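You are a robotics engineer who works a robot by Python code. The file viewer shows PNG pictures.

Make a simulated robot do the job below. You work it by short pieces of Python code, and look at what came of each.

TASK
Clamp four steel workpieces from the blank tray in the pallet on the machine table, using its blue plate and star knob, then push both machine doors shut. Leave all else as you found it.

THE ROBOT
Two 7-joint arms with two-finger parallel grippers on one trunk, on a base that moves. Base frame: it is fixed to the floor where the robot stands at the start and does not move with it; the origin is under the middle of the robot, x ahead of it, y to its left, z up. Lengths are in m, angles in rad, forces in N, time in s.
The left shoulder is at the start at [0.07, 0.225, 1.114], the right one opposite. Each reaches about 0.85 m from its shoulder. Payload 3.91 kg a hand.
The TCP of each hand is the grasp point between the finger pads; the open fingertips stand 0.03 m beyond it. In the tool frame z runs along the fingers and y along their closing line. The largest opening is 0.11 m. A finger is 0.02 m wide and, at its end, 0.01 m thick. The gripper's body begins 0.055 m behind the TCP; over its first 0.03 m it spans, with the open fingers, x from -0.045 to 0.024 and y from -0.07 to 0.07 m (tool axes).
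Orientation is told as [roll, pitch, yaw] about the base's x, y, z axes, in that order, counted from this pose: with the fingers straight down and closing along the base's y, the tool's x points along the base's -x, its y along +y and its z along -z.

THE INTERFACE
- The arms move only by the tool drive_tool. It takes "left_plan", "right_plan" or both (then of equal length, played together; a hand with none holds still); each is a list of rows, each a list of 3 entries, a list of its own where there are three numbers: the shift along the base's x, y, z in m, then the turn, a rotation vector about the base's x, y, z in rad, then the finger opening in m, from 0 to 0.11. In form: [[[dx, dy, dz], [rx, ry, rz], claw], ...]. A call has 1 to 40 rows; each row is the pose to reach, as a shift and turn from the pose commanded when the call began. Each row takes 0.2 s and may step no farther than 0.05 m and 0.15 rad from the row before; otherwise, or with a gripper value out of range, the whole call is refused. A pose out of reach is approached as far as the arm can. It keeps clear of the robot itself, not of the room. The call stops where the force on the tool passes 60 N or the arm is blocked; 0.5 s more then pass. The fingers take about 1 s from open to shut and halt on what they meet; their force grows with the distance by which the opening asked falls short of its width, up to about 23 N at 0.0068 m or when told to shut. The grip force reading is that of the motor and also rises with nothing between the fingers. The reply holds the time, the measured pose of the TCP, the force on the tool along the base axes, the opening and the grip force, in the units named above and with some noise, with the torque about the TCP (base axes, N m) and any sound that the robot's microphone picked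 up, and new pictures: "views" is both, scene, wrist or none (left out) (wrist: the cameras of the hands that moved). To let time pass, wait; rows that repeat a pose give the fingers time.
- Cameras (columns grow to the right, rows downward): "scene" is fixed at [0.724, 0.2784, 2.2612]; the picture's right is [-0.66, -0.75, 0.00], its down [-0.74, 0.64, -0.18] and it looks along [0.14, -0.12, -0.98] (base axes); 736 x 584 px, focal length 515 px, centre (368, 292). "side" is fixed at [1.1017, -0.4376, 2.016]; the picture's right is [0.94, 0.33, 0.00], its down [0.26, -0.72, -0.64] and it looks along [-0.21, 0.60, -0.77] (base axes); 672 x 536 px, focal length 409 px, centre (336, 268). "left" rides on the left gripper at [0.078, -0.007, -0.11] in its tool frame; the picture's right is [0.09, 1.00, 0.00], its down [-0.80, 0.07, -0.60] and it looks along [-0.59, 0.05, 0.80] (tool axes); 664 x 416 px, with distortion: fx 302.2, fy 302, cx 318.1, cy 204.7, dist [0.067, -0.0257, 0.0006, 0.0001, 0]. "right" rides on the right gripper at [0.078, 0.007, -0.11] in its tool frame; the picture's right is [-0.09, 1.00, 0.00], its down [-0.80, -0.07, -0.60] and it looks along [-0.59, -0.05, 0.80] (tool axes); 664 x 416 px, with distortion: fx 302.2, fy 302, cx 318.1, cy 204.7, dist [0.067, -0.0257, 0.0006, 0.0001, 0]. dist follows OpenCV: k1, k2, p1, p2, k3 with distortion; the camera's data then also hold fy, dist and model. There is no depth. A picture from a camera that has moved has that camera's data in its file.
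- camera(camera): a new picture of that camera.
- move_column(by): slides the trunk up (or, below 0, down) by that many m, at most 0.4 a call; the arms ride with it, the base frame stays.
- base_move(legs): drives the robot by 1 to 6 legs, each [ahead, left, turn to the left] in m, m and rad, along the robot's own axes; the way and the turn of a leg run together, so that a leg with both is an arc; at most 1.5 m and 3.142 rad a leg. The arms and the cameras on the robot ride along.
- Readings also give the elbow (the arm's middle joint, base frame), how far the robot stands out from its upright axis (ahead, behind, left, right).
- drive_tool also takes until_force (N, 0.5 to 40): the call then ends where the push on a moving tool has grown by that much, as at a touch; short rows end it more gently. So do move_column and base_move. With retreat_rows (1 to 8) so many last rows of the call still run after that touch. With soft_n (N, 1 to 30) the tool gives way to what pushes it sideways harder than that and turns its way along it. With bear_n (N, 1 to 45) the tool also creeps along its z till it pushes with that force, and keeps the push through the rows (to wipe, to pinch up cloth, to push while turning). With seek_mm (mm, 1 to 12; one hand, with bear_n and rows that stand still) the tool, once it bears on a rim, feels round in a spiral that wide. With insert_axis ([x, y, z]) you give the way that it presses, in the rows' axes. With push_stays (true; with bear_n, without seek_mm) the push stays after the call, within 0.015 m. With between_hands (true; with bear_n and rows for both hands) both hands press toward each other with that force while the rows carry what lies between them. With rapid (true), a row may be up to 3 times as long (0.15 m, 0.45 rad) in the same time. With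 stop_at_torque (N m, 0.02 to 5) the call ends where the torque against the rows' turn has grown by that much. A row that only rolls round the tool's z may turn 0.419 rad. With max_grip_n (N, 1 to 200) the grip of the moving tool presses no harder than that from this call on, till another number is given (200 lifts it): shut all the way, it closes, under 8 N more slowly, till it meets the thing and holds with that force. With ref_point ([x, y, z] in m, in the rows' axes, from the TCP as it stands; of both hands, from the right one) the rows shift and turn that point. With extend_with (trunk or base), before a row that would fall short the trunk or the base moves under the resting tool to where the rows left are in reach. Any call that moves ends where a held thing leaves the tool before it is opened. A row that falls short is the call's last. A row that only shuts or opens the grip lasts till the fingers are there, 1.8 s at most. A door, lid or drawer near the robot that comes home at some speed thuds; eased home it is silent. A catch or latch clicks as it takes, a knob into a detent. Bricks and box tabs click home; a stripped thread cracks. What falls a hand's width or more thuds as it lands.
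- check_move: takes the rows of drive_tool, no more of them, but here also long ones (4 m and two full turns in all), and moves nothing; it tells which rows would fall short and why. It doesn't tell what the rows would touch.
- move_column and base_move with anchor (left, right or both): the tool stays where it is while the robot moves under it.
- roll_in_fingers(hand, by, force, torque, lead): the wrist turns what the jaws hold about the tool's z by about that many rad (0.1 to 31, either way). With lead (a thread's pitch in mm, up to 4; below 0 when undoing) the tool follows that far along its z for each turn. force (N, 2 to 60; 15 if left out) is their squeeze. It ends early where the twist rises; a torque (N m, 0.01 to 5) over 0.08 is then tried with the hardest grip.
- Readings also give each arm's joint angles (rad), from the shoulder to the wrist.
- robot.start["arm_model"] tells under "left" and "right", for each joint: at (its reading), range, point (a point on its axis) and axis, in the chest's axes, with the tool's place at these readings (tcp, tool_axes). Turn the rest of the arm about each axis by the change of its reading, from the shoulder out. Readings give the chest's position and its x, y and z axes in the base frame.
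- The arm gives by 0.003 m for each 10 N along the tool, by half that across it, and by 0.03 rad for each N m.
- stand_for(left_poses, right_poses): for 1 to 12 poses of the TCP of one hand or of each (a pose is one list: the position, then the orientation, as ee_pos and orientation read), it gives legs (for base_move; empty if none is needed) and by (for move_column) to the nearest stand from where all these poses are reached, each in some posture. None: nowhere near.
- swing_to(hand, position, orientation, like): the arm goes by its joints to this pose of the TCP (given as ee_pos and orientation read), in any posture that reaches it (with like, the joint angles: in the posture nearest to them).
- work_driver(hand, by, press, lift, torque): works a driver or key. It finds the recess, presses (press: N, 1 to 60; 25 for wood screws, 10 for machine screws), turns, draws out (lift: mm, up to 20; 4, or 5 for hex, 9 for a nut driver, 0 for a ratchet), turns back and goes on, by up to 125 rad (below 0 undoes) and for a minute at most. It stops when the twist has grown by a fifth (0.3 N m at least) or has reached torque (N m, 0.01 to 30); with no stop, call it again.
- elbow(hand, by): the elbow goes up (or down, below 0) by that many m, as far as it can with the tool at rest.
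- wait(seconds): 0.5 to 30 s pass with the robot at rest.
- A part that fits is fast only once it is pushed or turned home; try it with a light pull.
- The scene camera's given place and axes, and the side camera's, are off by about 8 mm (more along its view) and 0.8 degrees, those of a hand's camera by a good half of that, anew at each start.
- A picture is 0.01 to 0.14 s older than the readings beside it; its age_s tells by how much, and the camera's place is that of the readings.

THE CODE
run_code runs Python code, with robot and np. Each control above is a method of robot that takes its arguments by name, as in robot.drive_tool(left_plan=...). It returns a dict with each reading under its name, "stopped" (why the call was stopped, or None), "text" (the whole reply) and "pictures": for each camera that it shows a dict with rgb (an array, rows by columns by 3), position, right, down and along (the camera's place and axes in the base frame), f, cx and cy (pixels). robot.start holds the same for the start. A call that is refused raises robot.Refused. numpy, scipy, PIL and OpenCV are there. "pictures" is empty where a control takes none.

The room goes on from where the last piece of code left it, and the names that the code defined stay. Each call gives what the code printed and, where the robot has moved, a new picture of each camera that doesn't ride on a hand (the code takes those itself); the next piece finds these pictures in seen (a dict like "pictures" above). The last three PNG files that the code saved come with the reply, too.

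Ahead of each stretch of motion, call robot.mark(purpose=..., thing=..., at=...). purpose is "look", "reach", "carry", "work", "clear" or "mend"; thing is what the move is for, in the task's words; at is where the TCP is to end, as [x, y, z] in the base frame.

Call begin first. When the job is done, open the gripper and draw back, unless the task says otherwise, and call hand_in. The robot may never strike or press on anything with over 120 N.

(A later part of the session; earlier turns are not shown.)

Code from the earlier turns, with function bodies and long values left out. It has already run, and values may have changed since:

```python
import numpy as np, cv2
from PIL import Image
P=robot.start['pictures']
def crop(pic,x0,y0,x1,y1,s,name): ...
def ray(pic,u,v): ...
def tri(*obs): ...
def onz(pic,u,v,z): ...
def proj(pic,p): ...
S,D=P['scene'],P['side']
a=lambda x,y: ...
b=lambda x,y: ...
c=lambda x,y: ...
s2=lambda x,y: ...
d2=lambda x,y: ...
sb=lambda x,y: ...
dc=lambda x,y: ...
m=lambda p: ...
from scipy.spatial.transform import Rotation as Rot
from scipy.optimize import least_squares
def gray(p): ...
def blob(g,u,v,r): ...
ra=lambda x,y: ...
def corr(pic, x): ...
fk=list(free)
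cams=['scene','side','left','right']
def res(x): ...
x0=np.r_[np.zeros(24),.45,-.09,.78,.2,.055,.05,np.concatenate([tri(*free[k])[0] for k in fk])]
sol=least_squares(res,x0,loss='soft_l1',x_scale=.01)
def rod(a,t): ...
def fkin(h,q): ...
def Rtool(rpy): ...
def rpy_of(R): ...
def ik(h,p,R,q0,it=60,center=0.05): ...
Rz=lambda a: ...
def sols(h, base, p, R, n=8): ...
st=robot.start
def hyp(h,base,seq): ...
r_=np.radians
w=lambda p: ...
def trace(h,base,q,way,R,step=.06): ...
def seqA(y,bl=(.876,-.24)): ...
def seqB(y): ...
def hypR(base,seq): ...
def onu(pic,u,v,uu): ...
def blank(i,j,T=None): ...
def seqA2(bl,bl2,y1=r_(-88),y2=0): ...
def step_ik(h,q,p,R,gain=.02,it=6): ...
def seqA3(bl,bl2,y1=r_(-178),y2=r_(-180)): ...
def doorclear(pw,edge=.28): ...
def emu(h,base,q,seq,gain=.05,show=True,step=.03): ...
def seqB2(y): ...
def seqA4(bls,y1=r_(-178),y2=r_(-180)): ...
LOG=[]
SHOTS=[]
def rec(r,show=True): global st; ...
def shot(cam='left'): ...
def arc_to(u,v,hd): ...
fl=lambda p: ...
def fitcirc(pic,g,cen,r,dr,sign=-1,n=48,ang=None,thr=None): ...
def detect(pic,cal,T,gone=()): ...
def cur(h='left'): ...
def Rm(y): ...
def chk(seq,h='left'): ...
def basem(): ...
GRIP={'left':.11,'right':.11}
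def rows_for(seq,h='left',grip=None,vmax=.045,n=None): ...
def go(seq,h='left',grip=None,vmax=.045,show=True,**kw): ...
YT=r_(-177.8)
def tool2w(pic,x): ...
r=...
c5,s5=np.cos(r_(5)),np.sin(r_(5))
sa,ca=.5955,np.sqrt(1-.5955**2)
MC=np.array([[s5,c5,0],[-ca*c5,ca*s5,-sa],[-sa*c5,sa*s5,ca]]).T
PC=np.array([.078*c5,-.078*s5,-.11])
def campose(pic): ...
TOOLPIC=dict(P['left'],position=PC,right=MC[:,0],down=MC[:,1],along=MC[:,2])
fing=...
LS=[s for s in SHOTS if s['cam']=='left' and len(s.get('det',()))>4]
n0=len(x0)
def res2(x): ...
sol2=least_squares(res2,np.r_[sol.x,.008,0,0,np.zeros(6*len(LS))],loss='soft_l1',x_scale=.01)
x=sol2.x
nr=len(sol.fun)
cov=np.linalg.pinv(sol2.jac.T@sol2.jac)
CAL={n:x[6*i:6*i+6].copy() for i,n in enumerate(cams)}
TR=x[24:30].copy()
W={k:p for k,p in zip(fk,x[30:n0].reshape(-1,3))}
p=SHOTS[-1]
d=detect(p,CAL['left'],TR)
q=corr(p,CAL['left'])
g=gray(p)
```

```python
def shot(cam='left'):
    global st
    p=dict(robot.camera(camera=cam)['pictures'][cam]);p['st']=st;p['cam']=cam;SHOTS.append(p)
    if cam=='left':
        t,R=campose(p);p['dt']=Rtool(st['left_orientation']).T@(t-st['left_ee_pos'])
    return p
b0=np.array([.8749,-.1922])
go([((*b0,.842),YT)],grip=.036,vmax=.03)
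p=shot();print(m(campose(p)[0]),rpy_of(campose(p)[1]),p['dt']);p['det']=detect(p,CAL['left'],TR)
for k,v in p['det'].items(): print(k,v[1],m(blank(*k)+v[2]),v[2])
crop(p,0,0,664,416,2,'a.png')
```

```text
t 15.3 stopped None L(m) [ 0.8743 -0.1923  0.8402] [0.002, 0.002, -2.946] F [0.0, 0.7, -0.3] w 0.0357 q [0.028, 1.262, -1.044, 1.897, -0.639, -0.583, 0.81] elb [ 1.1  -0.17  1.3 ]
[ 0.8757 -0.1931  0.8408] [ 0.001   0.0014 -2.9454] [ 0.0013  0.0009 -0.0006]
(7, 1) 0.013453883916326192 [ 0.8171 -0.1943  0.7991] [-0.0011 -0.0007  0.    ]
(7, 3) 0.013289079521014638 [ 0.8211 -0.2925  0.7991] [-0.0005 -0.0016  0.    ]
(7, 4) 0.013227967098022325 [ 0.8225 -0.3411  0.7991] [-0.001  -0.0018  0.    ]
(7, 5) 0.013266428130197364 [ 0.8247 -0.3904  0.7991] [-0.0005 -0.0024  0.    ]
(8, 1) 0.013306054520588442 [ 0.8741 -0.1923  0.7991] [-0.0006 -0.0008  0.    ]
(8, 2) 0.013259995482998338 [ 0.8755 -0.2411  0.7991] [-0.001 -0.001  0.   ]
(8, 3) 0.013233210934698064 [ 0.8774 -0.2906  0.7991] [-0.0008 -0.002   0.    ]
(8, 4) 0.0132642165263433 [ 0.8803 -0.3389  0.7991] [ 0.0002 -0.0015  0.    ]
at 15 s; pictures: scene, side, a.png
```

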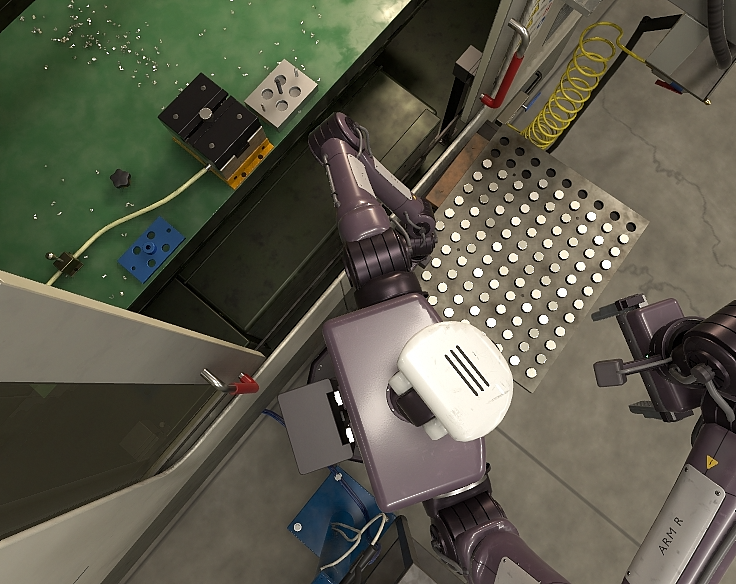

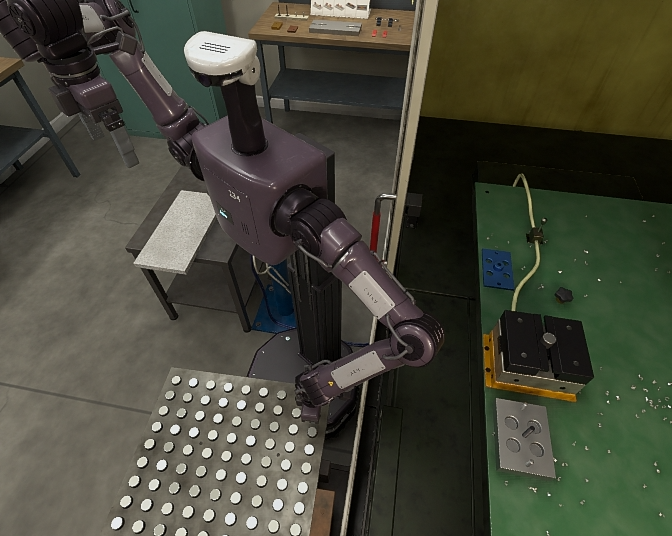

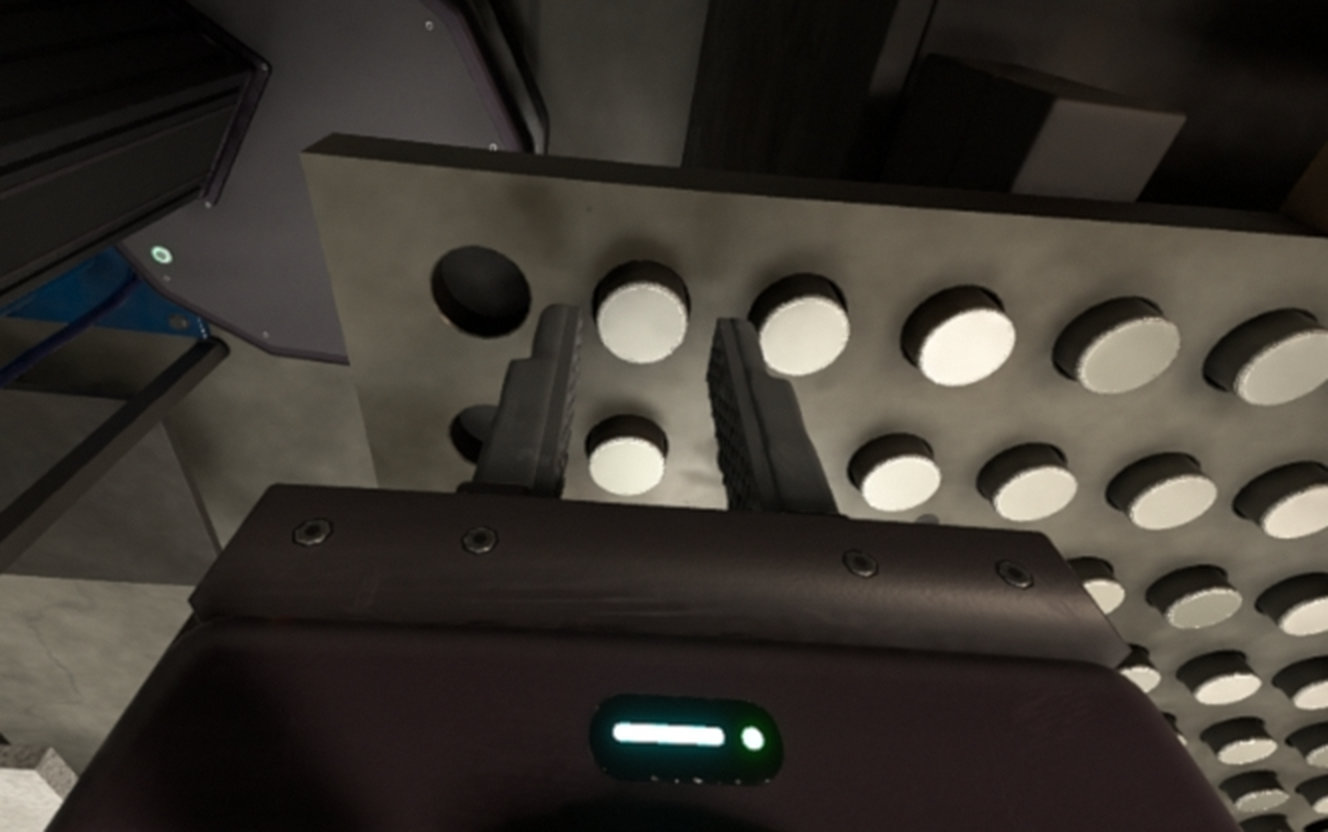

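```python
def rel(steps,h='left',show=True,**kw):
    rows=[]
    for s in steps:
        d=s[0];g=s[1] if len(s)>1 and s[1] is not None else GRIP[h];rv=s[2] if len(s)>2 else (0,0,0)
        rows.append([fl(w(d)),fl(w(rv)),float(g)]);GRIP[h]=g
    return rec(robot.drive_tool(**{h+'_plan':rows},**kw),show)
d=np.array([-.0014,.0008,-.0203])
r=rel([(d*[1,1,.45],),(d*[1,1,.85],),(d,),(d,0.)]);print(r['left_grasp_force'],r['left_moment'])
p=shot();print(m(campose(p)[0]),rpy_of(campose(p)[1]),p['dt']);p['det']=detect(p,CAL['left'],TR)
for k,v in p['det'].items(): print(k,v[1],m(blank(*k)+v[2]),v[2])
crop(p,160,80,480,280,4,'a.png')
```

```text
t 16.9 stopped None L(m) [ 0.8728 -0.1931  0.8212] [0.002, 0.0, -2.946] F [0.3, 0.8, -0.4] w 0.026 q [0.026, 1.206, -1.056, 1.824, -0.609, -0.579, 0.764] elb [ 1.1  -0.17  1.28]
22.9 [-0.02, -0.03, -0.01]
[ 0.8745 -0.1934  0.8197] [ 0.0014  0.0004 -2.946 ] [0.0017 0.0003 0.0015]
(7, 5) 0.013187419389274238 [ 0.8255 -0.3898  0.7991] [ 0.0001 -0.0016  0.    ]
(8, 1) 0.013211196299166485 [ 0.875  -0.1936  0.7991] [ 0.0004 -0.0019  0.    ]
(8, 2) 0.013215899253868832 [ 0.8764 -0.2409  0.7991] [-0.0002 -0.0007  0.    ]
(8, 3) 0.013199925346480547 [ 0.8781 -0.2903  0.7991] [-0.0002 -0.0015  0.    ]
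(8, 4) 0.013298652907100215 [ 0.8809 -0.3382  0.7991] [ 0.0006 -0.0007  0.    ]
at 17 s; pictures: scene, side, a.png
```

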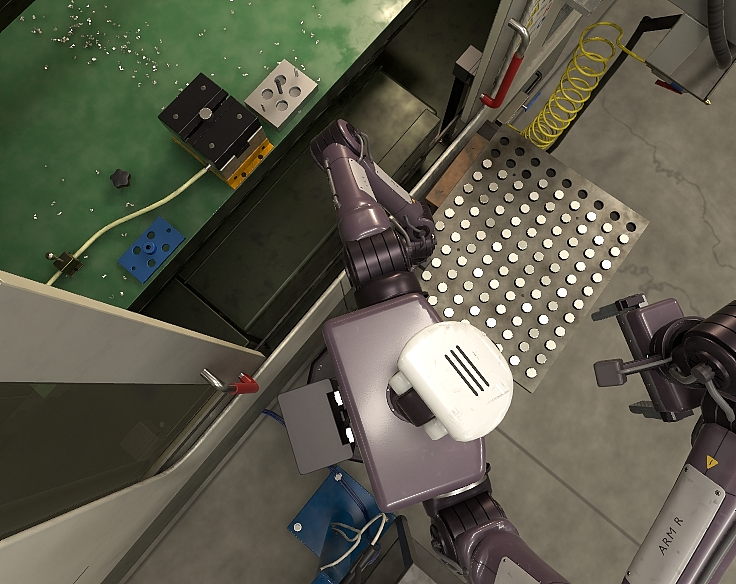

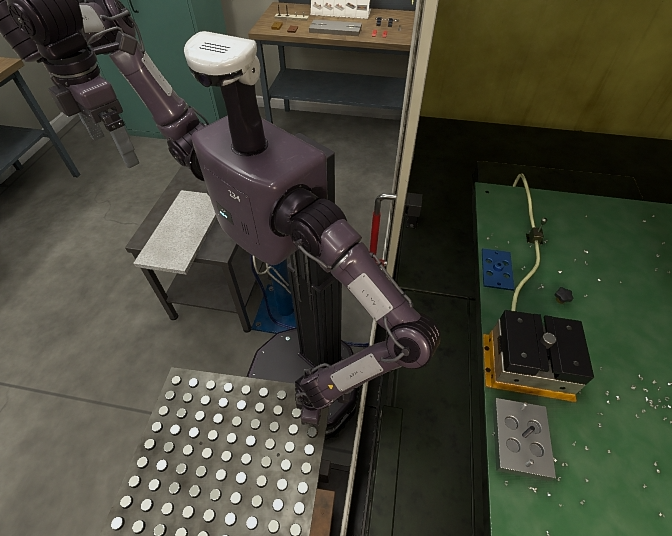

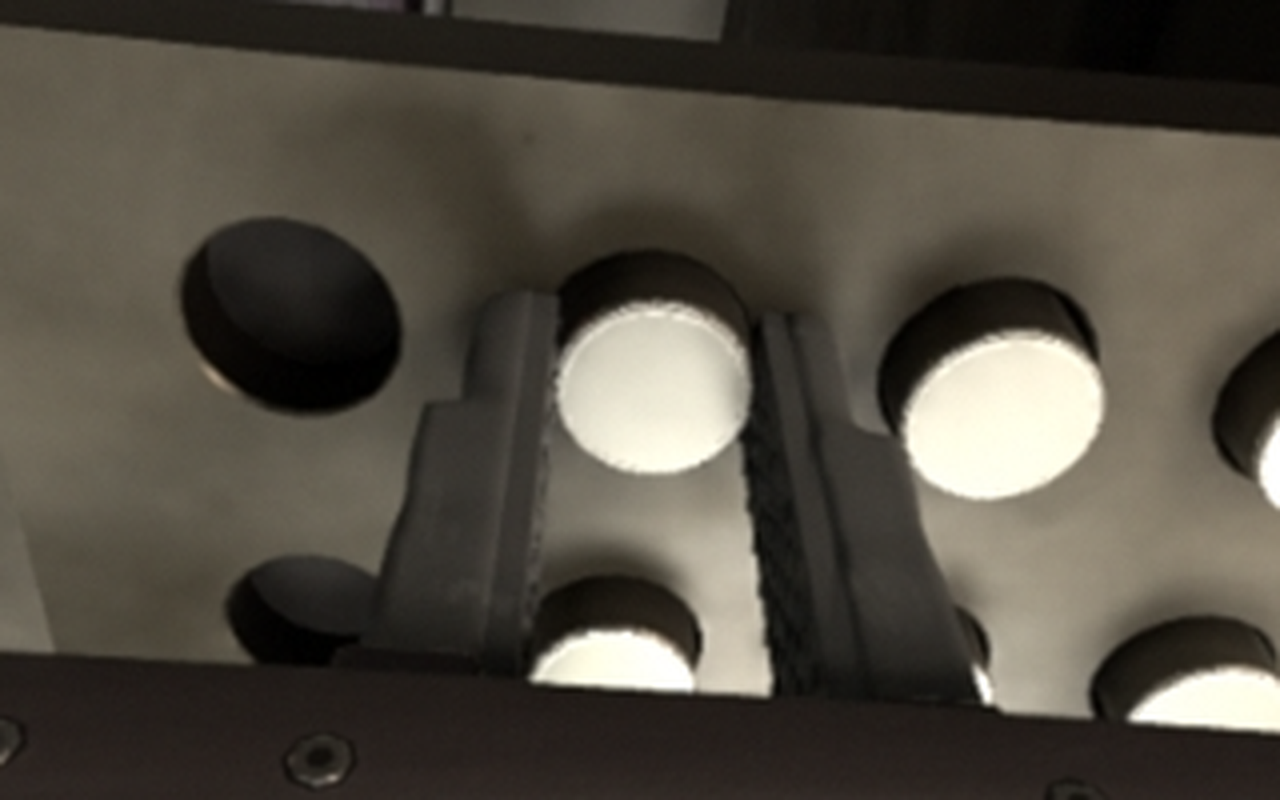

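```python
YP=r_(-180)
robot.mark(purpose='carry',thing='steel workpiece to the pallet',at=fl(w((1.388,-.282,1.135))))
c0=m(cur()[0])
go([((c0[0],c0[1],.88),YT),((1.08,-.25,1.04),YT),((1.26,-.275,1.195),YP),((1.388,-.282,1.215),YP)])
p=shot();print(m(campose(p)[0]),rpy_of(campose(p)[1]),p['dt']);crop(p,0,0,664,416,2,'a.png');crop(p,160,60,480,260,4,'b.png')
```

```text
t 19.8 stopped stopped in row 12 (left hand): the held thing left the tool; the commanded pose is now the measured one L(m) [ 1.166  -0.2626  1.1264] [-0.004, 0.004, -2.96] F [0.7, 0.0, -0.3] w 0.0 q [0.101, 2.461, -1.4, 1.995, -0.237, 0.471, 0.613] elb [ 1.05 -0.1   1.62]
[ 1.1684 -0.2611  1.1259] [-0.0048  0.0052 -2.9606] [ 0.0025 -0.0014  0.0006]
at 20 s; pictures: scene, side, a.png, b.png
```

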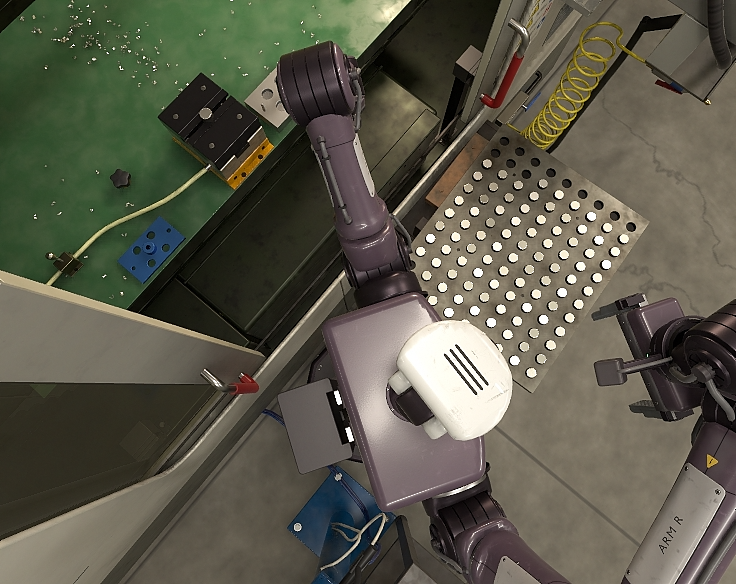

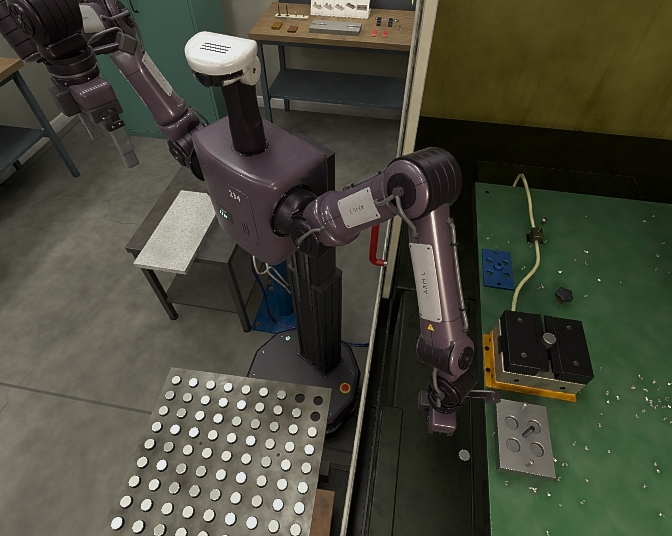

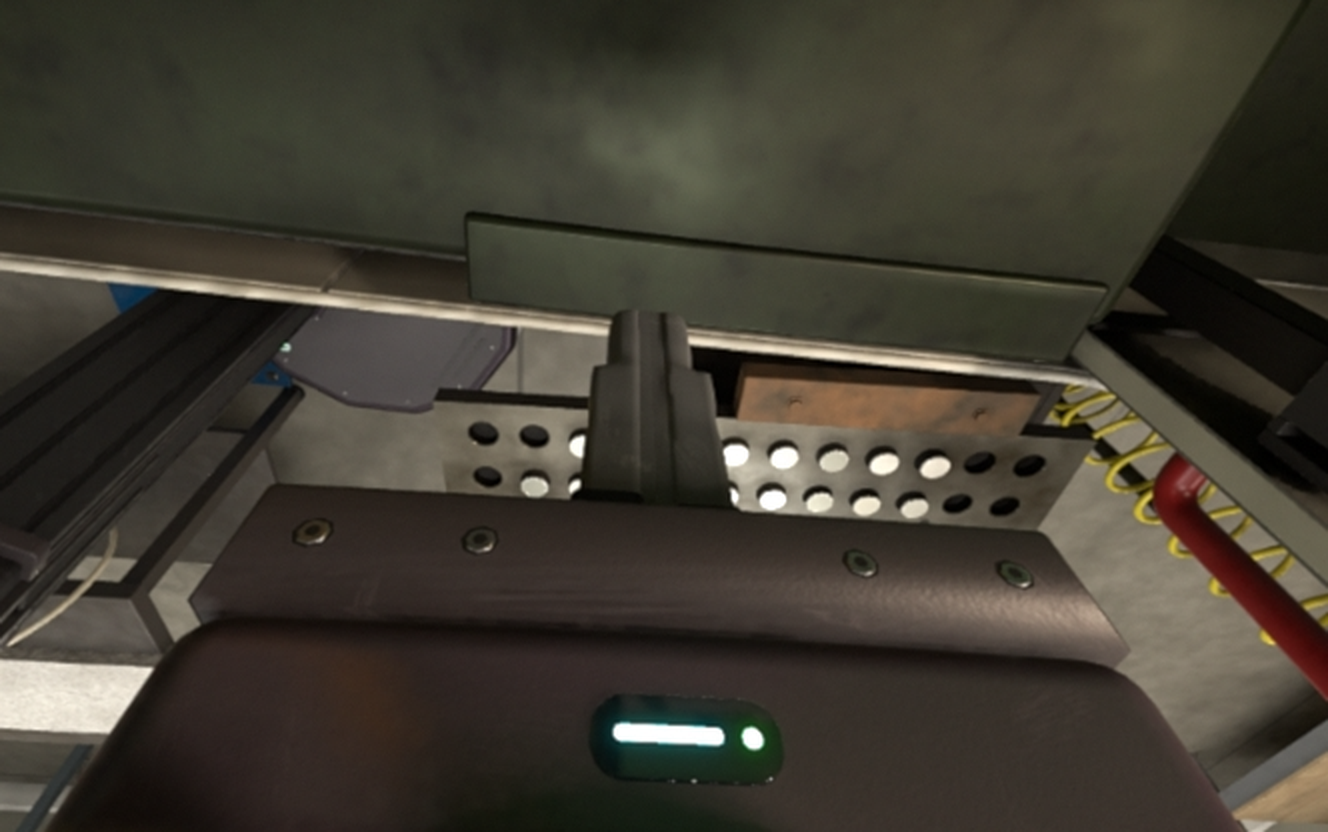

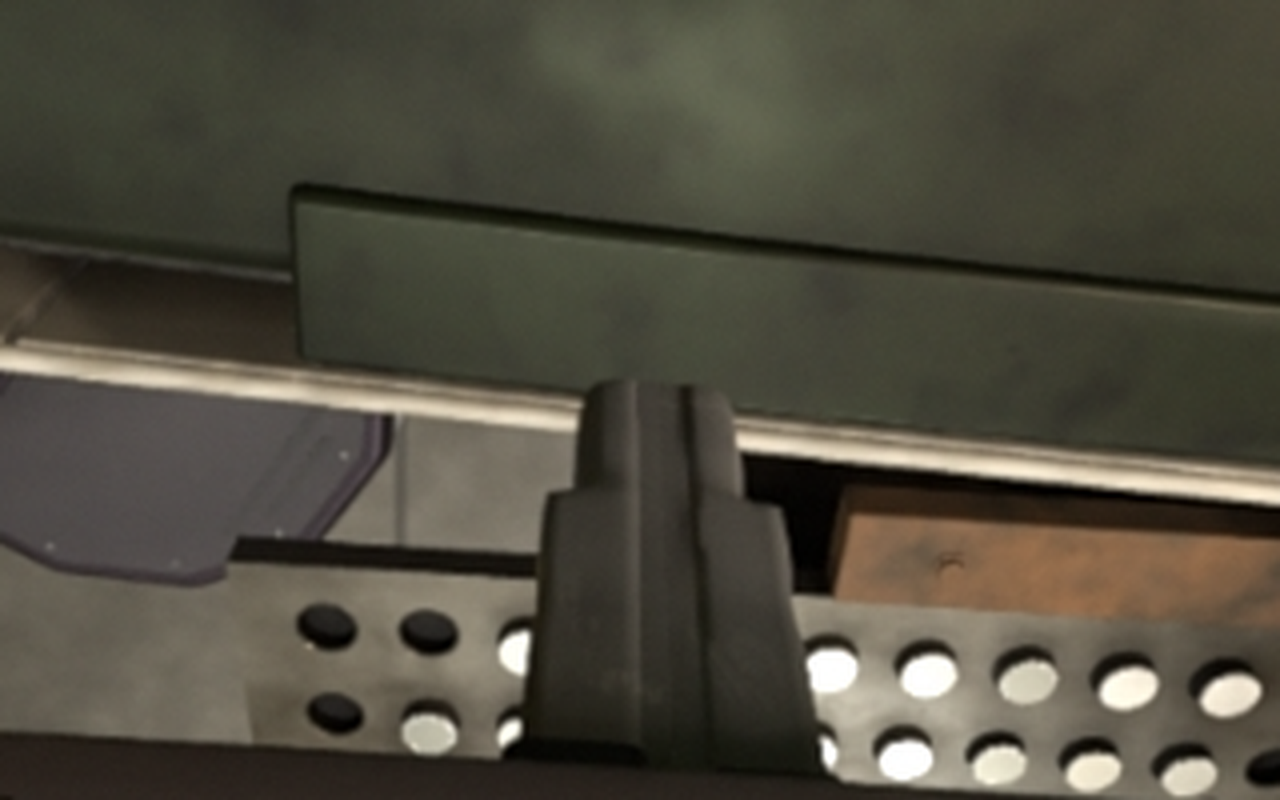

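```python
print(LOG[-1]['text'])
Sc,Dc=corr(S,CAL['scene']),corr(D,CAL['side']);q=corr(SHOTS[-1],CAL['left'])
S2=lambda x,y:(Sc,x/2-.5,y/2-.5);D2=lambda x,y:(Dc,x/2-.5,y/2-.5);Q2=lambda x,y:(q,x/2-.5,y/2-.5)
for k,v in {'ledge inner L':(S2(676,418),D2(804,817),Q2(469,219)),'ledge outer L':(S2(704,442),D2(768,812),Q2(471,298)),'ledge inner R':(S2(853,218),Q2(1104,289)),'ledge outer R':(S2(879,240),Q2(1064,360)),'door R corner':(S2(925,240),Q2(1076,352)),'handle R bot':(S2(965,193),Q2(1190,458)),'cover L':(S2(355,560),D2(945,598)),'cover L front':(S2(497,690),D2(800,578))}.items():
    pp,e=tri(*v);print(k,m(pp),np.round(e,3))
for z in (.9,.95,1.0,1.05): print(m(onz(Dc,464,455,z)))
dd=shot('side');crop(dd,370,380,510,520,7,'a.png')
im=np.asarray(Image.open('a.png')).astype(float);Image.fromarray((255*(im/255)**.55).astype(np.uint8)).save('a.png')
crop(D,340,250,520,536,4,'b.png')
im=np.asarray(Image.open('b.png')).astype(float);Image.fromarray((255*(im/255)**.5).astype(np.uint8)).save('b.png')
crop(S,120,30,480,380,3,'c.png')
im=np.asarray(Image.open('c.png')).astype(float);Image.fromarray((255*(im/255)**.5).astype(np.uint8)).save('c.png')
```

```text
time_s: 19.8
left_ee_pos: [1.193, -0.0728, 1.1264]
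left_orientation: [-0.004, 0.004, -2.96]
left_force: [0.7, 0.0, -0.3]
left_moment: [0.03, 0.0, 0.0]
left_width: 0.0
left_grasp_force: 18.1
left_joint angles: [0.101, 2.461, -1.4, 1.995, -0.237, 0.471, 0.613]
left_elbow: [1.0578, 0.0657, 1.6208]
right_ee_pos: [0.5291, 0.0138, 1.6196]
right_orientation: [-0.002, 0.001, -1.977]
right_force: [0.6, -0.2, -0.3]
right_moment: [0.01, 0.02, -0.04]
right_width: 0.1098
right_grasp_force: 0.0
right_joint angles: [2.948, 0.321, -2.182, 1.44, 0.906, 2.011, -1.33]
right_elbow: [0.3486, 0.277, 1.6874]
left joints allow a turn about the tool's z of: [4.014, -2.618]
trunk travel left (down, up): [-0.898, 0.042]
robot x, y, heading: [0.682, 0.2807, -1.974]
stands out: [0.369, 0.265, 0.696, 0.38]
chest position: [0.6842, 0.2773, 1.4033]
chest axes: [[-0.3944, -0.9189, -0.002], [0.9189, -0.3944, -0.0021], [0.0012, -0.0027, 1.0]]
heard: thud
stopped in row 12 (left hand): the held thing left the tool; the commanded pose is now the measured one
ledge inner L [ 1.1201 -0.164   0.8919] [0.001 0.002 0.001]
ledge outer L [ 1.0691 -0.1629  0.8887] [0.001 0.001 0.001]
ledge inner R [ 1.117  -0.5584  0.8858] [0.002 0.002]
ledge outer R [ 1.067  -0.5551  0.8899] [0. 0.]
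door R corner [ 1.0309 -0.6397  0.804 ] [0.004 0.004]
handle R bot [ 1.0089 -0.6752  0.9069] [0.006 0.006]
cover L [1.3308 0.2641 0.8746] [0.004 0.004]
cover L front [1.0777 0.2786 0.8486] [0.005 0.005]
[ 1.2843 -0.2599  0.9   ]
[ 1.2723 -0.2755  0.95  ]
[ 1.2603 -0.2911  1.    ]
[ 1.2482 -0.3067  1.05  ]
at 20 s; pictures: a.png, b.png, c.png
```

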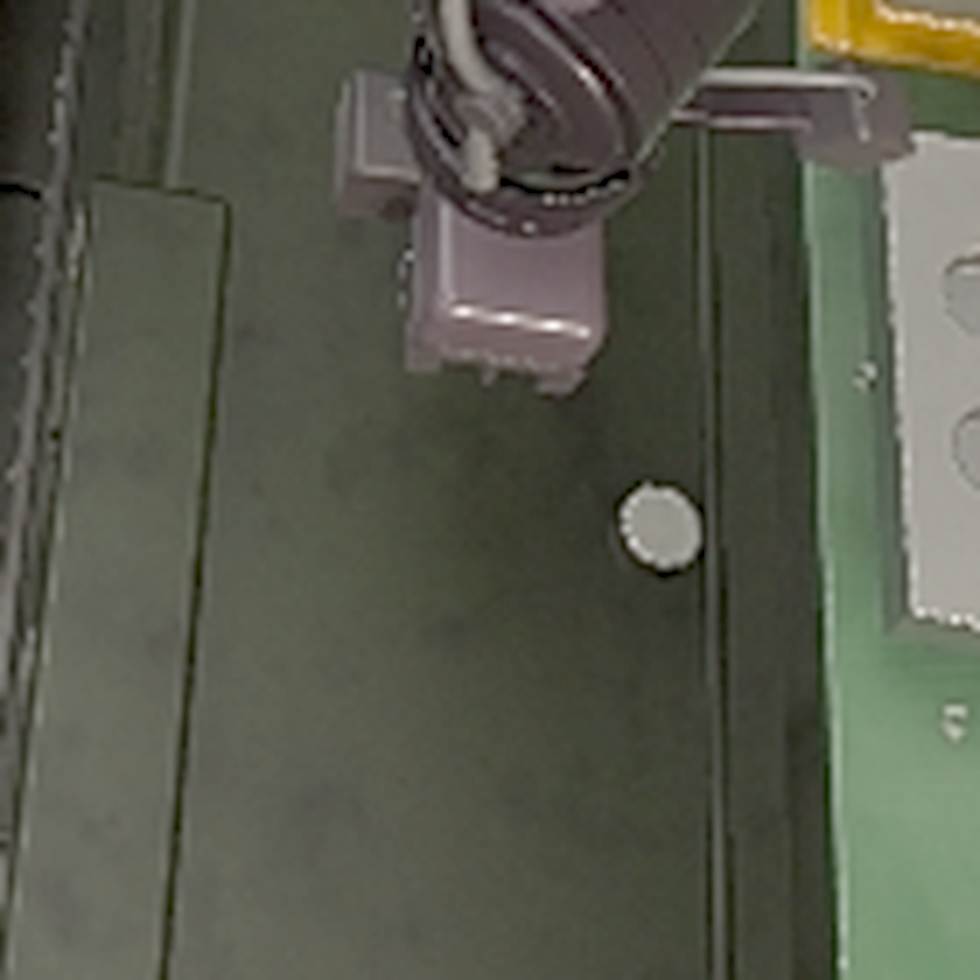

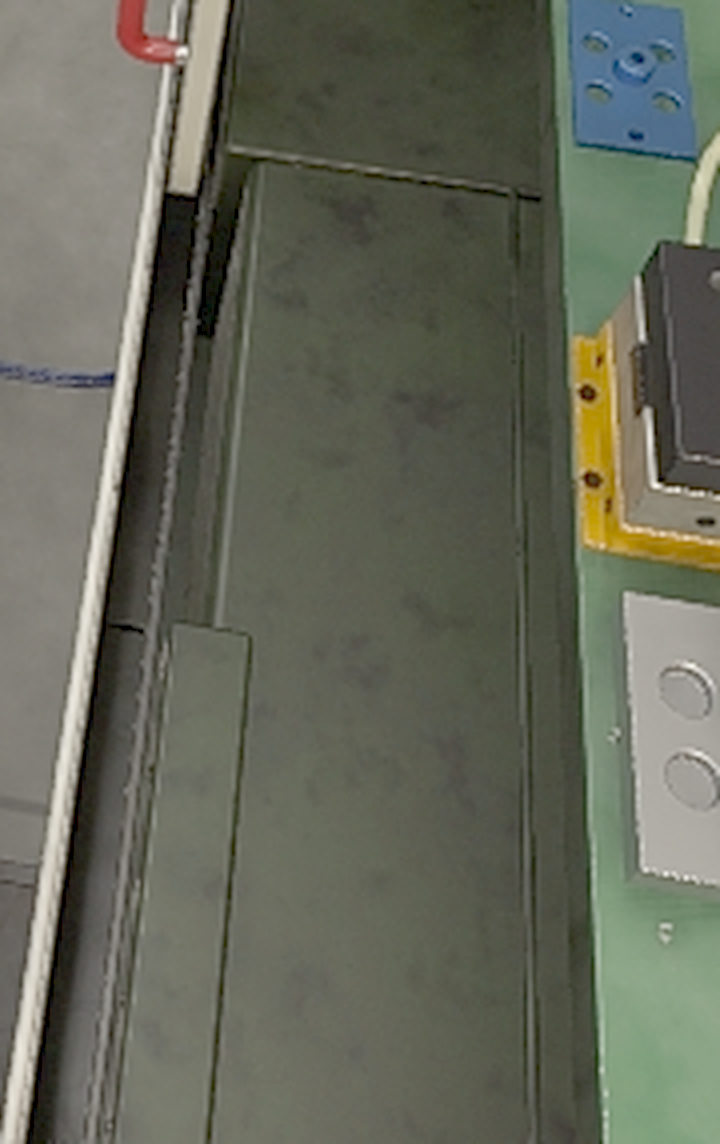

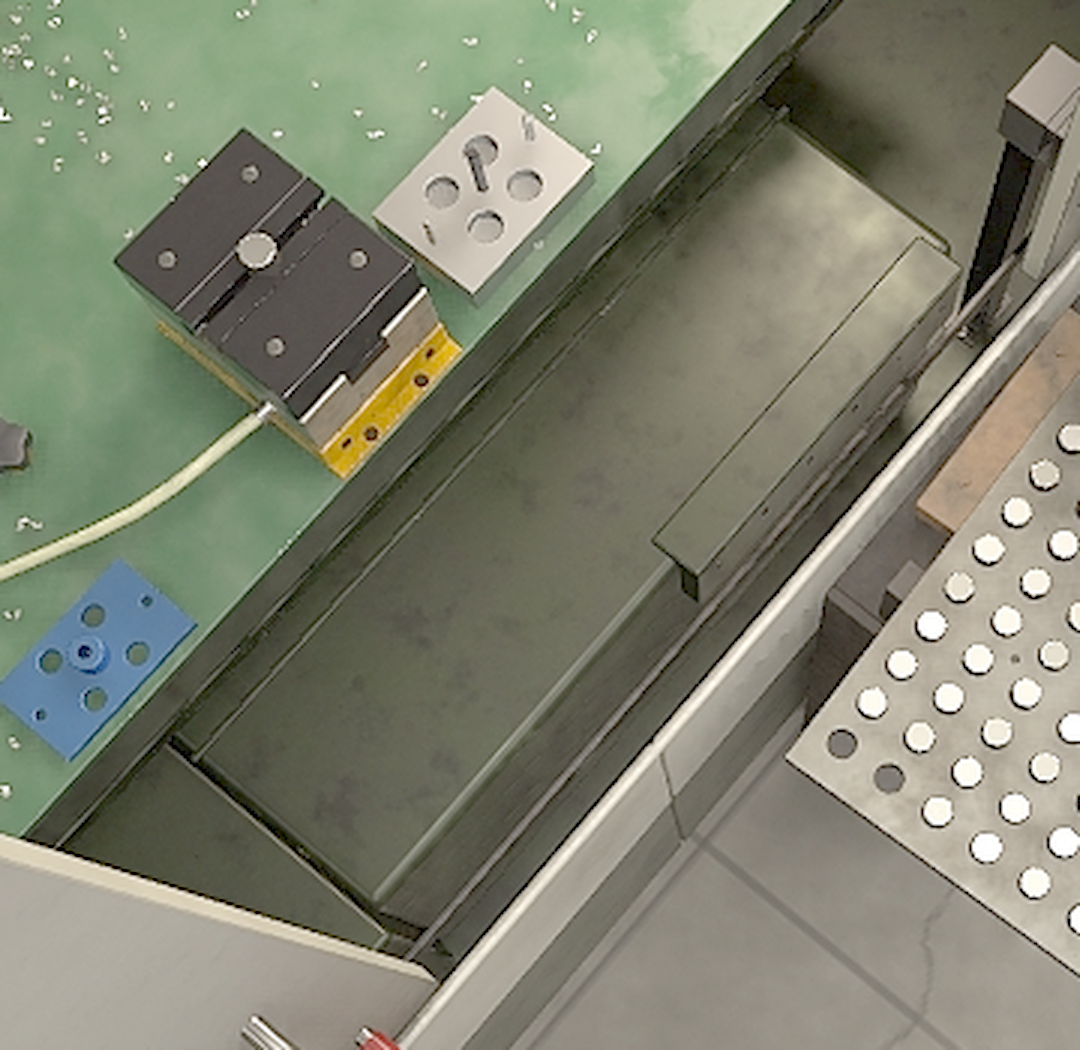

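```python
Cs=lambda x,y:(Sc,120+x/3-.5,30+y/3-.5);Bd=lambda x,y:(Dc,340+x/4-.5,250+y/4-.5)
def line_uz(*obs):
    A=[];b=[]
    for pic,u,v in obs:
        o,d=ray(pic,u,v);o=m(o);d=m(d);n=np.array([d[2],-d[0]]);n/=np.linalg.norm(n);A.append(n);b.append(n@o[[0,2]])
    return np.linalg.lstsq(np.array(A),np.array(b),rcond=None)[0]
print('table edge',line_uz(Cs(560,250),Bd(583,750)))
print('strip front',line_uz(Cs(600,283),Bd(526,750)))
print('strip back',line_uz(Cs(580,275),Bd(558,750)))
print('cover front',line_uz(Cs(650,585),Bd(222,600)))
for k,v in {'cover FL':(Cs(378,897),Bd(262,165)),'cover BL':(Cs(193,762),Bd(515,195))}.items(): pp,e=tri(*v);print(k,m(pp),e)
def Rt_(t,y=YP): return rod(np.array([0,1.,0]),-r_(t))@Rtool([0,0,y])
print(Rt_(43))
sq=[((1.19,-.255,1.02),Rt_(30)),((1.22,-.25,.955),Rt_(43)),((1.277,-.25,.885),Rt_(43)),((1.23,-.25,.97),Rt_(43)),((1.22,-.27,1.16),Rt_(43)),((1.32,-.282,1.18),Rt_(43)),((1.32,-.282,1.13),Rt_(43)),((1.2,-.28,1.17),Rt_(25)),((1.05,-.25,1.03),YT),((.877,-.24,.88),YT),((.877,-.24,.815),YT)]
print(chk(sq));print(emu('left',basem(),st['left_joint angles'],sq)[:4])
```

```text
table edge [1.287  1.0825]
strip front [1.2776 0.9997]
strip back [1.2969 0.9979]
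cover front [1.1003 0.8668]
cover FL [1.0988 0.2467 0.8845] [0.0007927458263566756, 0.000792745826356488]
cover BL [1.3141 0.2616 0.8733] [6.739015529095984e-05, 6.739015529145563e-05]
[[ 0.7314  0.      0.682 ]
 [ 0.     -1.      0.    ]
 [ 0.682   0.     -0.7314]]
every row is in reach
[ 1.19  -0.255  1.02 ] [-0.17  2.06 -1.08  1.97 -0.63 -0.27  0.8 ] err 0.000 sv 0.100 elbow [ 1.09 -0.18  1.53] j5 [ 1.07 -0.27  1.25]
[ 1.22  -0.25   0.955] [-0.27  1.71 -0.93  1.72 -0.89 -0.58  0.81] err 0.000 sv 0.094 elbow [ 1.12 -0.19  1.42] j5 [ 1.07 -0.28  1.16]
[ 1.277 -0.25   0.885] [-0.3   1.48 -0.96  1.37 -0.69 -0.55  0.56] err 0.000 sv 0.107 elbow [ 1.13 -0.17  1.36] j5 [ 1.13 -0.27  1.09]
[ 1.23 -0.25  0.97] [-0.28  1.77 -0.95  1.75 -0.85 -0.54  0.82] err 0.000 sv 0.095 elbow [ 1.11 -0.19  1.44] j5 [ 1.08 -0.28  1.17]
[ 1.22 -0.27  1.16] [-0.06  2.39 -1.05  2.11 -0.86 -0.2   0.82] err 0.000 sv 0.105 elbow [ 1.04 -0.15  1.61] j5 [ 1.05 -0.28  1.36]
[ 1.32  -0.282  1.18 ] [ 0.    2.37 -1.28  1.84 -0.67 -0.09  0.55] err 0.000 sv 0.123 elbow [ 1.06 -0.13  1.61] j5 [ 1.14 -0.29  1.38]
[ 1.32  -0.282  1.13 ] [-0.02  2.23 -1.27  1.79 -0.67 -0.18  0.58] err 0.000 sv 0.116 elbow [ 1.08 -0.15  1.57] j5 [ 1.15 -0.29  1.33]
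[ 1.2  -0.28  1.17] [ 0.18  2.47 -1.17  2.06 -0.74  0.11  0.6 ] err 0.000 sv 0.127 elbow [ 1.06 -0.09  1.62] j5 [ 1.08 -0.28  1.41]
[ 1.05 -0.25  1.03] [ 0.32  2.12 -1.32  2.15 -0.53  0.03  0.73] err 0.000 sv 0.113 elbow [ 1.12 -0.12  1.54] j5 [ 1.05 -0.25  1.29]
[ 0.877 -0.24   0.88 ] [ 0.31  1.35 -1.19  1.91 -0.78 -0.46  0.92] err 0.000 sv 0.105 elbow [ 1.1  -0.19  1.33] j5 [ 0.9  -0.27  1.14]
[ 0.877 -0.24   0.815] [ 0.27  1.19 -1.24  1.7  -0.66 -0.46  0.79] err 0.000 sv 0.119 elbow [ 1.08 -0.19  1.28] j5 [ 0.9  -0.26  1.07]
(0.1, 0.0, 0.093, 0.323)
at 20 s; pictures: scene, side
```

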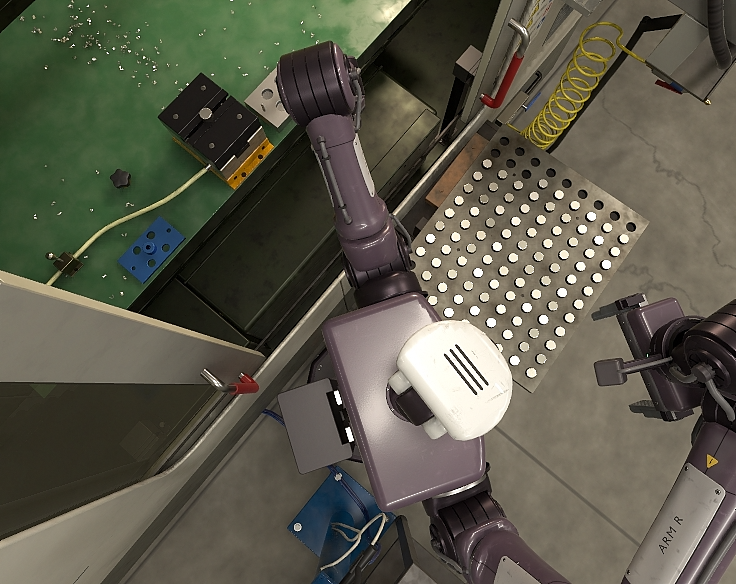

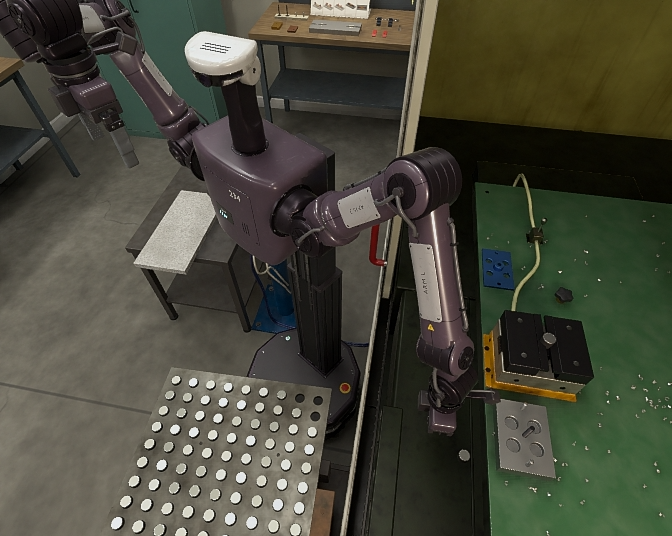

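```python
robot.mark(purpose='mend',thing='dropped steel workpiece',at=fl(w((1.268,-.258,.91))))
go([((1.205,-.258,1.0),Rt_(43))],grip=.044)
p=shot();print(m(campose(p)[0]),rpy_of(campose(p)[1]),p['dt'])
def gam(n,g=.55): im=np.asarray(Image.open(n)).astype(float);Image.fromarray((255*(im/255)**g).astype(np.uint8)).save(n)
crop(p,0,0,664,416,2,'a.png');gam('a.png',.7)
```

```text
t 21.9 stopped None L(m) [ 1.2062 -0.2566  1.0013] [-0.004, 0.748, -2.984] F [-0.6, -0.4, 0.4] w 0.0438 q [-0.288, 1.88, -0.899, 1.874, -0.92, -0.504, 0.909] elb [ 1.1  -0.2   1.47]
[ 1.2069 -0.2568  1.0011] [-0.004   0.7489 -2.9844] [0.0004 0.0002 0.0006]
at 22 s; pictures: scene, side, a.png
```

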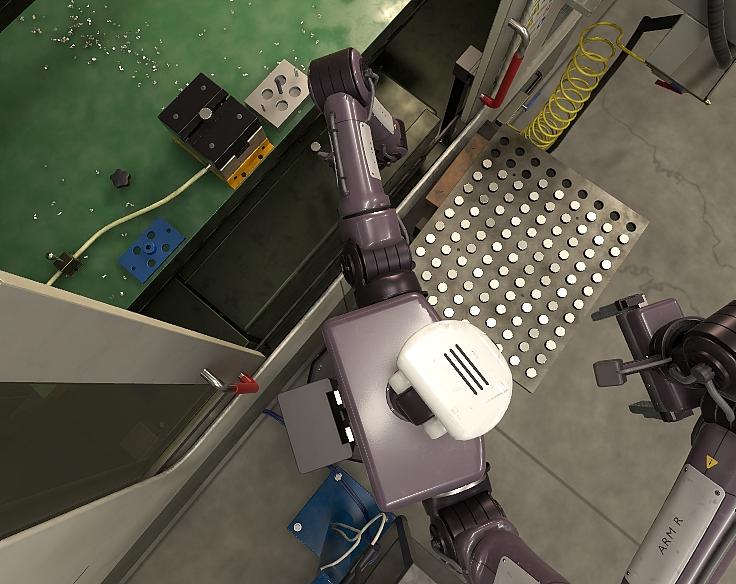

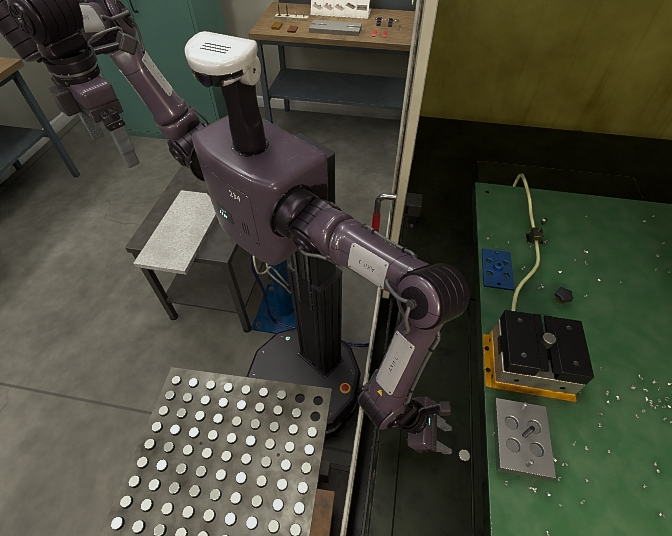

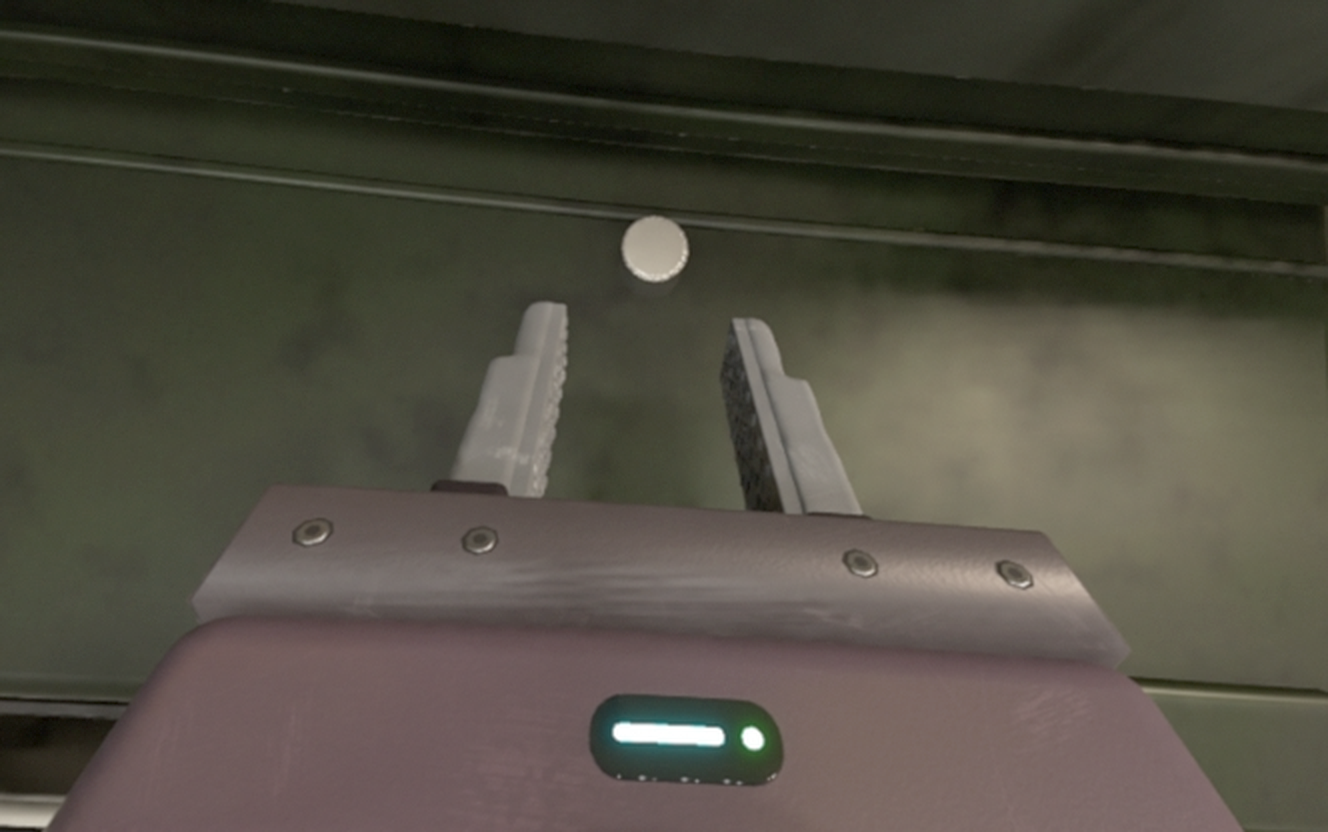

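```python
p=SHOTS[-1];q=corr(p,CAL['left']);g=gray(p)
us=blob(gray(seen['scene']),315.5,146.5,8);ud=blob(gray(seen['side']),464,455,9);ul=blob(g,327,124,21);print(us,ud,ul)
pp,e=tri((Sc,*us),(Dc,*ud),(q,*ul));print(m(pp),e)
print(m(tri((Sc,*us),(Dc,*ud))[0]))
for z in (.89,.895,.9,.905,.91):
    f=fitcirc(q,g,onz(q,*ul,z),.0132,.003);print(m(f[0]),f[1:4])
Q2=lambda x,y:(q,x/2-.5,y/2-.5)
print('strip front',line_uz(Cs(600,283),Bd(526,750),Q2(720,225)),line_uz(Bd(526,750),Q2(720,225)))
for yy in (55,108,145):
    o,d=ray(*Q2(700,yy));o=m(o);d=m(d);print(yy,[(z,round(o[0]+d[0]*(z-o[2])/d[2],3)) for z in (.88,.92,.96,1.0)])
crop(p,280,80,380,170,10,'a.png');gam('a.png',.55)
```

```text
(np.float64(315.54173373189235), np.float64(146.66403770981833)) (np.float64(463.98059447263523), np.float64(454.787279391437)) (np.float64(327.10860296888507), np.float64(124.17347805847625))
[ 1.2817 -0.262   0.9072] [0.0009983780964552842, 0.000892397360626559, 0.0002983498198998807]
[ 1.2817 -0.2619  0.907 ]
[ 1.2889 -0.2634  0.89  ] (np.float64(0.014430777692292186), 0.9791666666666666, 5.290043094636468)
[ 1.2869 -0.2631  0.895 ] (np.float64(0.014149077501463592), 0.9791666666666666, 5.392298344173612)
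[ 1.285  -0.2627  0.9   ] (np.float64(0.013867123595490074), 0.9791666666666666, 5.49851527946031)
[ 1.283  -0.2624  0.905 ] (np.float64(0.01358505735729489), 0.9791666666666666, 5.608826153103324)
[ 1.2811 -0.2621  0.91  ] (np.float64(0.013302972038798195), 0.9791666666666666, 5.723445270146385)
strip front [1.299 0.921] [1.3111 0.8696]
55 [(0.88, np.float64(1.387)), (0.92, np.float64(1.357)), (0.96, np.float64(1.327)), (1.0, np.float64(1.297))]
108 [(0.88, np.float64(1.361)), (0.92, np.float64(1.335)), (0.96, np.float64(1.309)), (1.0, np.float64(1.283))]
145 [(0.88, np.float64(1.344)), (0.92, np.float64(1.32)), (0.96, np.float64(1.297)), (1.0, np.float64(1.274))]
at 22 s; pictures: a.png
```

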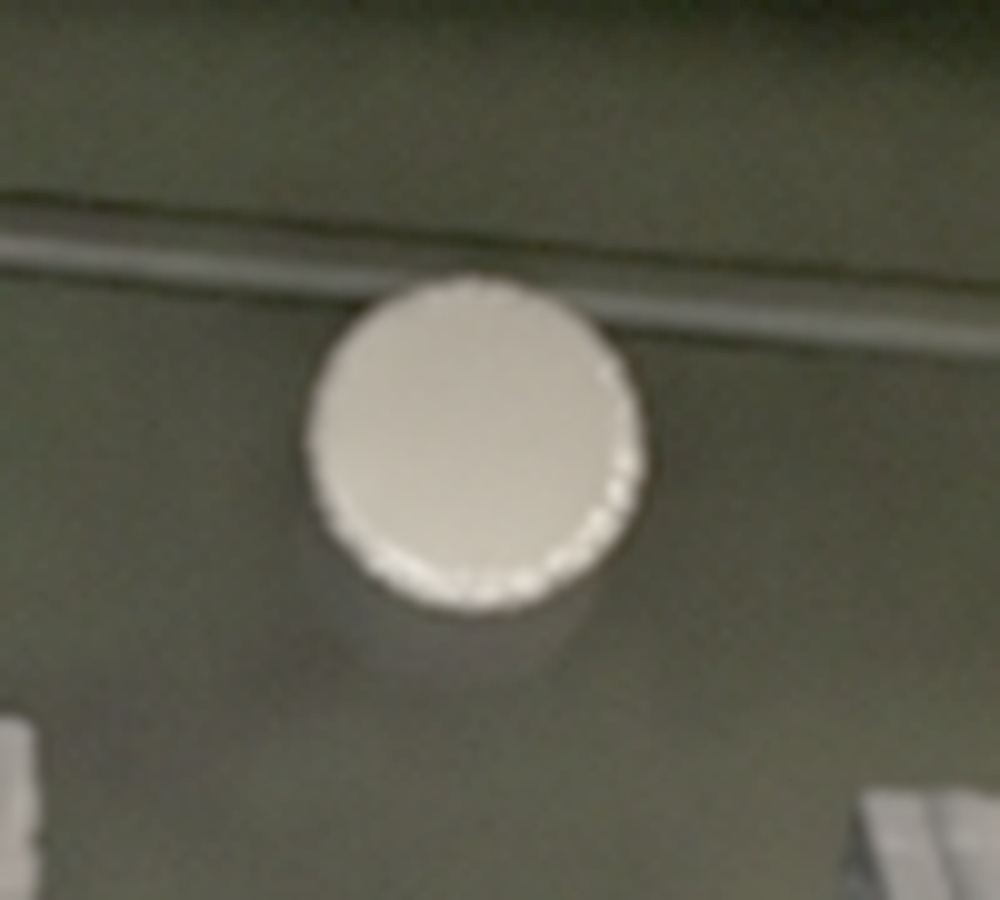

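```python
az=np.array([.682,0,-.7314])
tgt=np.array([1.2812+.011,-.2621,.909-.010])-.03*az
go([(tgt-.028*az,Rt_(43))],vmax=.03)
p=shot();print(tgt,m(campose(p)[0]),rpy_of(campose(p)[1]),p['dt']);q=corr(p,CAL['left']);g=gray(p)
for z in (.905,.908,.911):
    f=fitcirc(q,g,w((1.2812,-.2621,z)),.0132,.004);print(m(f[0]),f[1:4])
def overlay(p,curves,box,s,name,gm=.7):
    q=corr(p,CAL[p['cam']]);crop(p,*box,s,name);gam(name,gm);im=np.array(Image.open(name))
    for cv,col in curves:
        for u,v in (proj(q,cv)+.5-box[:2])*s: cv2.circle(im,(int(round(u)),int(round(v))),1,col,-1)
    Image.fromarray(im).save(name)
circ=lambda c_,r,n=36:np.array([c_+r*np.array([np.cos(a),np.sin(a),0]) for a in np.linspace(0,2*np.pi,n,endpoint=False)])
f=fitcirc(q,g,w((1.2812,-.2621,.909)),.0132,.004)
overlay(p,[(circ(f[0],.0133),(255,0,0)),(circ(f[0]-[0,0,.02],.0133),(0,255,255))],(260,100,390,210),8,'a.png',.55)
```

```text
t 23.1 stopped None L(m) [ 1.2518 -0.2621  0.9402] [0.002, 0.752, -2.981] F [-0.3, -0.1, -0.4] w 0.0438 q [-0.34, 1.684, -0.908, 1.6, -0.789, -0.527, 0.726] elb [ 1.12 -0.19  1.42]
[ 1.2717 -0.2621  0.9209] [ 1.252  -0.2614  0.9406] [ 0.002   0.7544 -2.9793] [ 0.0004 -0.0007 -0.0002]
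[ 1.2818 -0.2619  0.905 ] (np.float64(0.013526493667657473), 0.9791666666666666, 9.116744115011855)
[ 1.2809 -0.2618  0.908 ] (np.float64(0.013300464352979291), 0.9791666666666666, 9.220655112778882)
[ 1.2801 -0.2616  0.911 ] (np.float64(0.013074157801814194), 0.9791666666666666, 9.334734267812305)
at 23 s; pictures: scene, side, a.png
```

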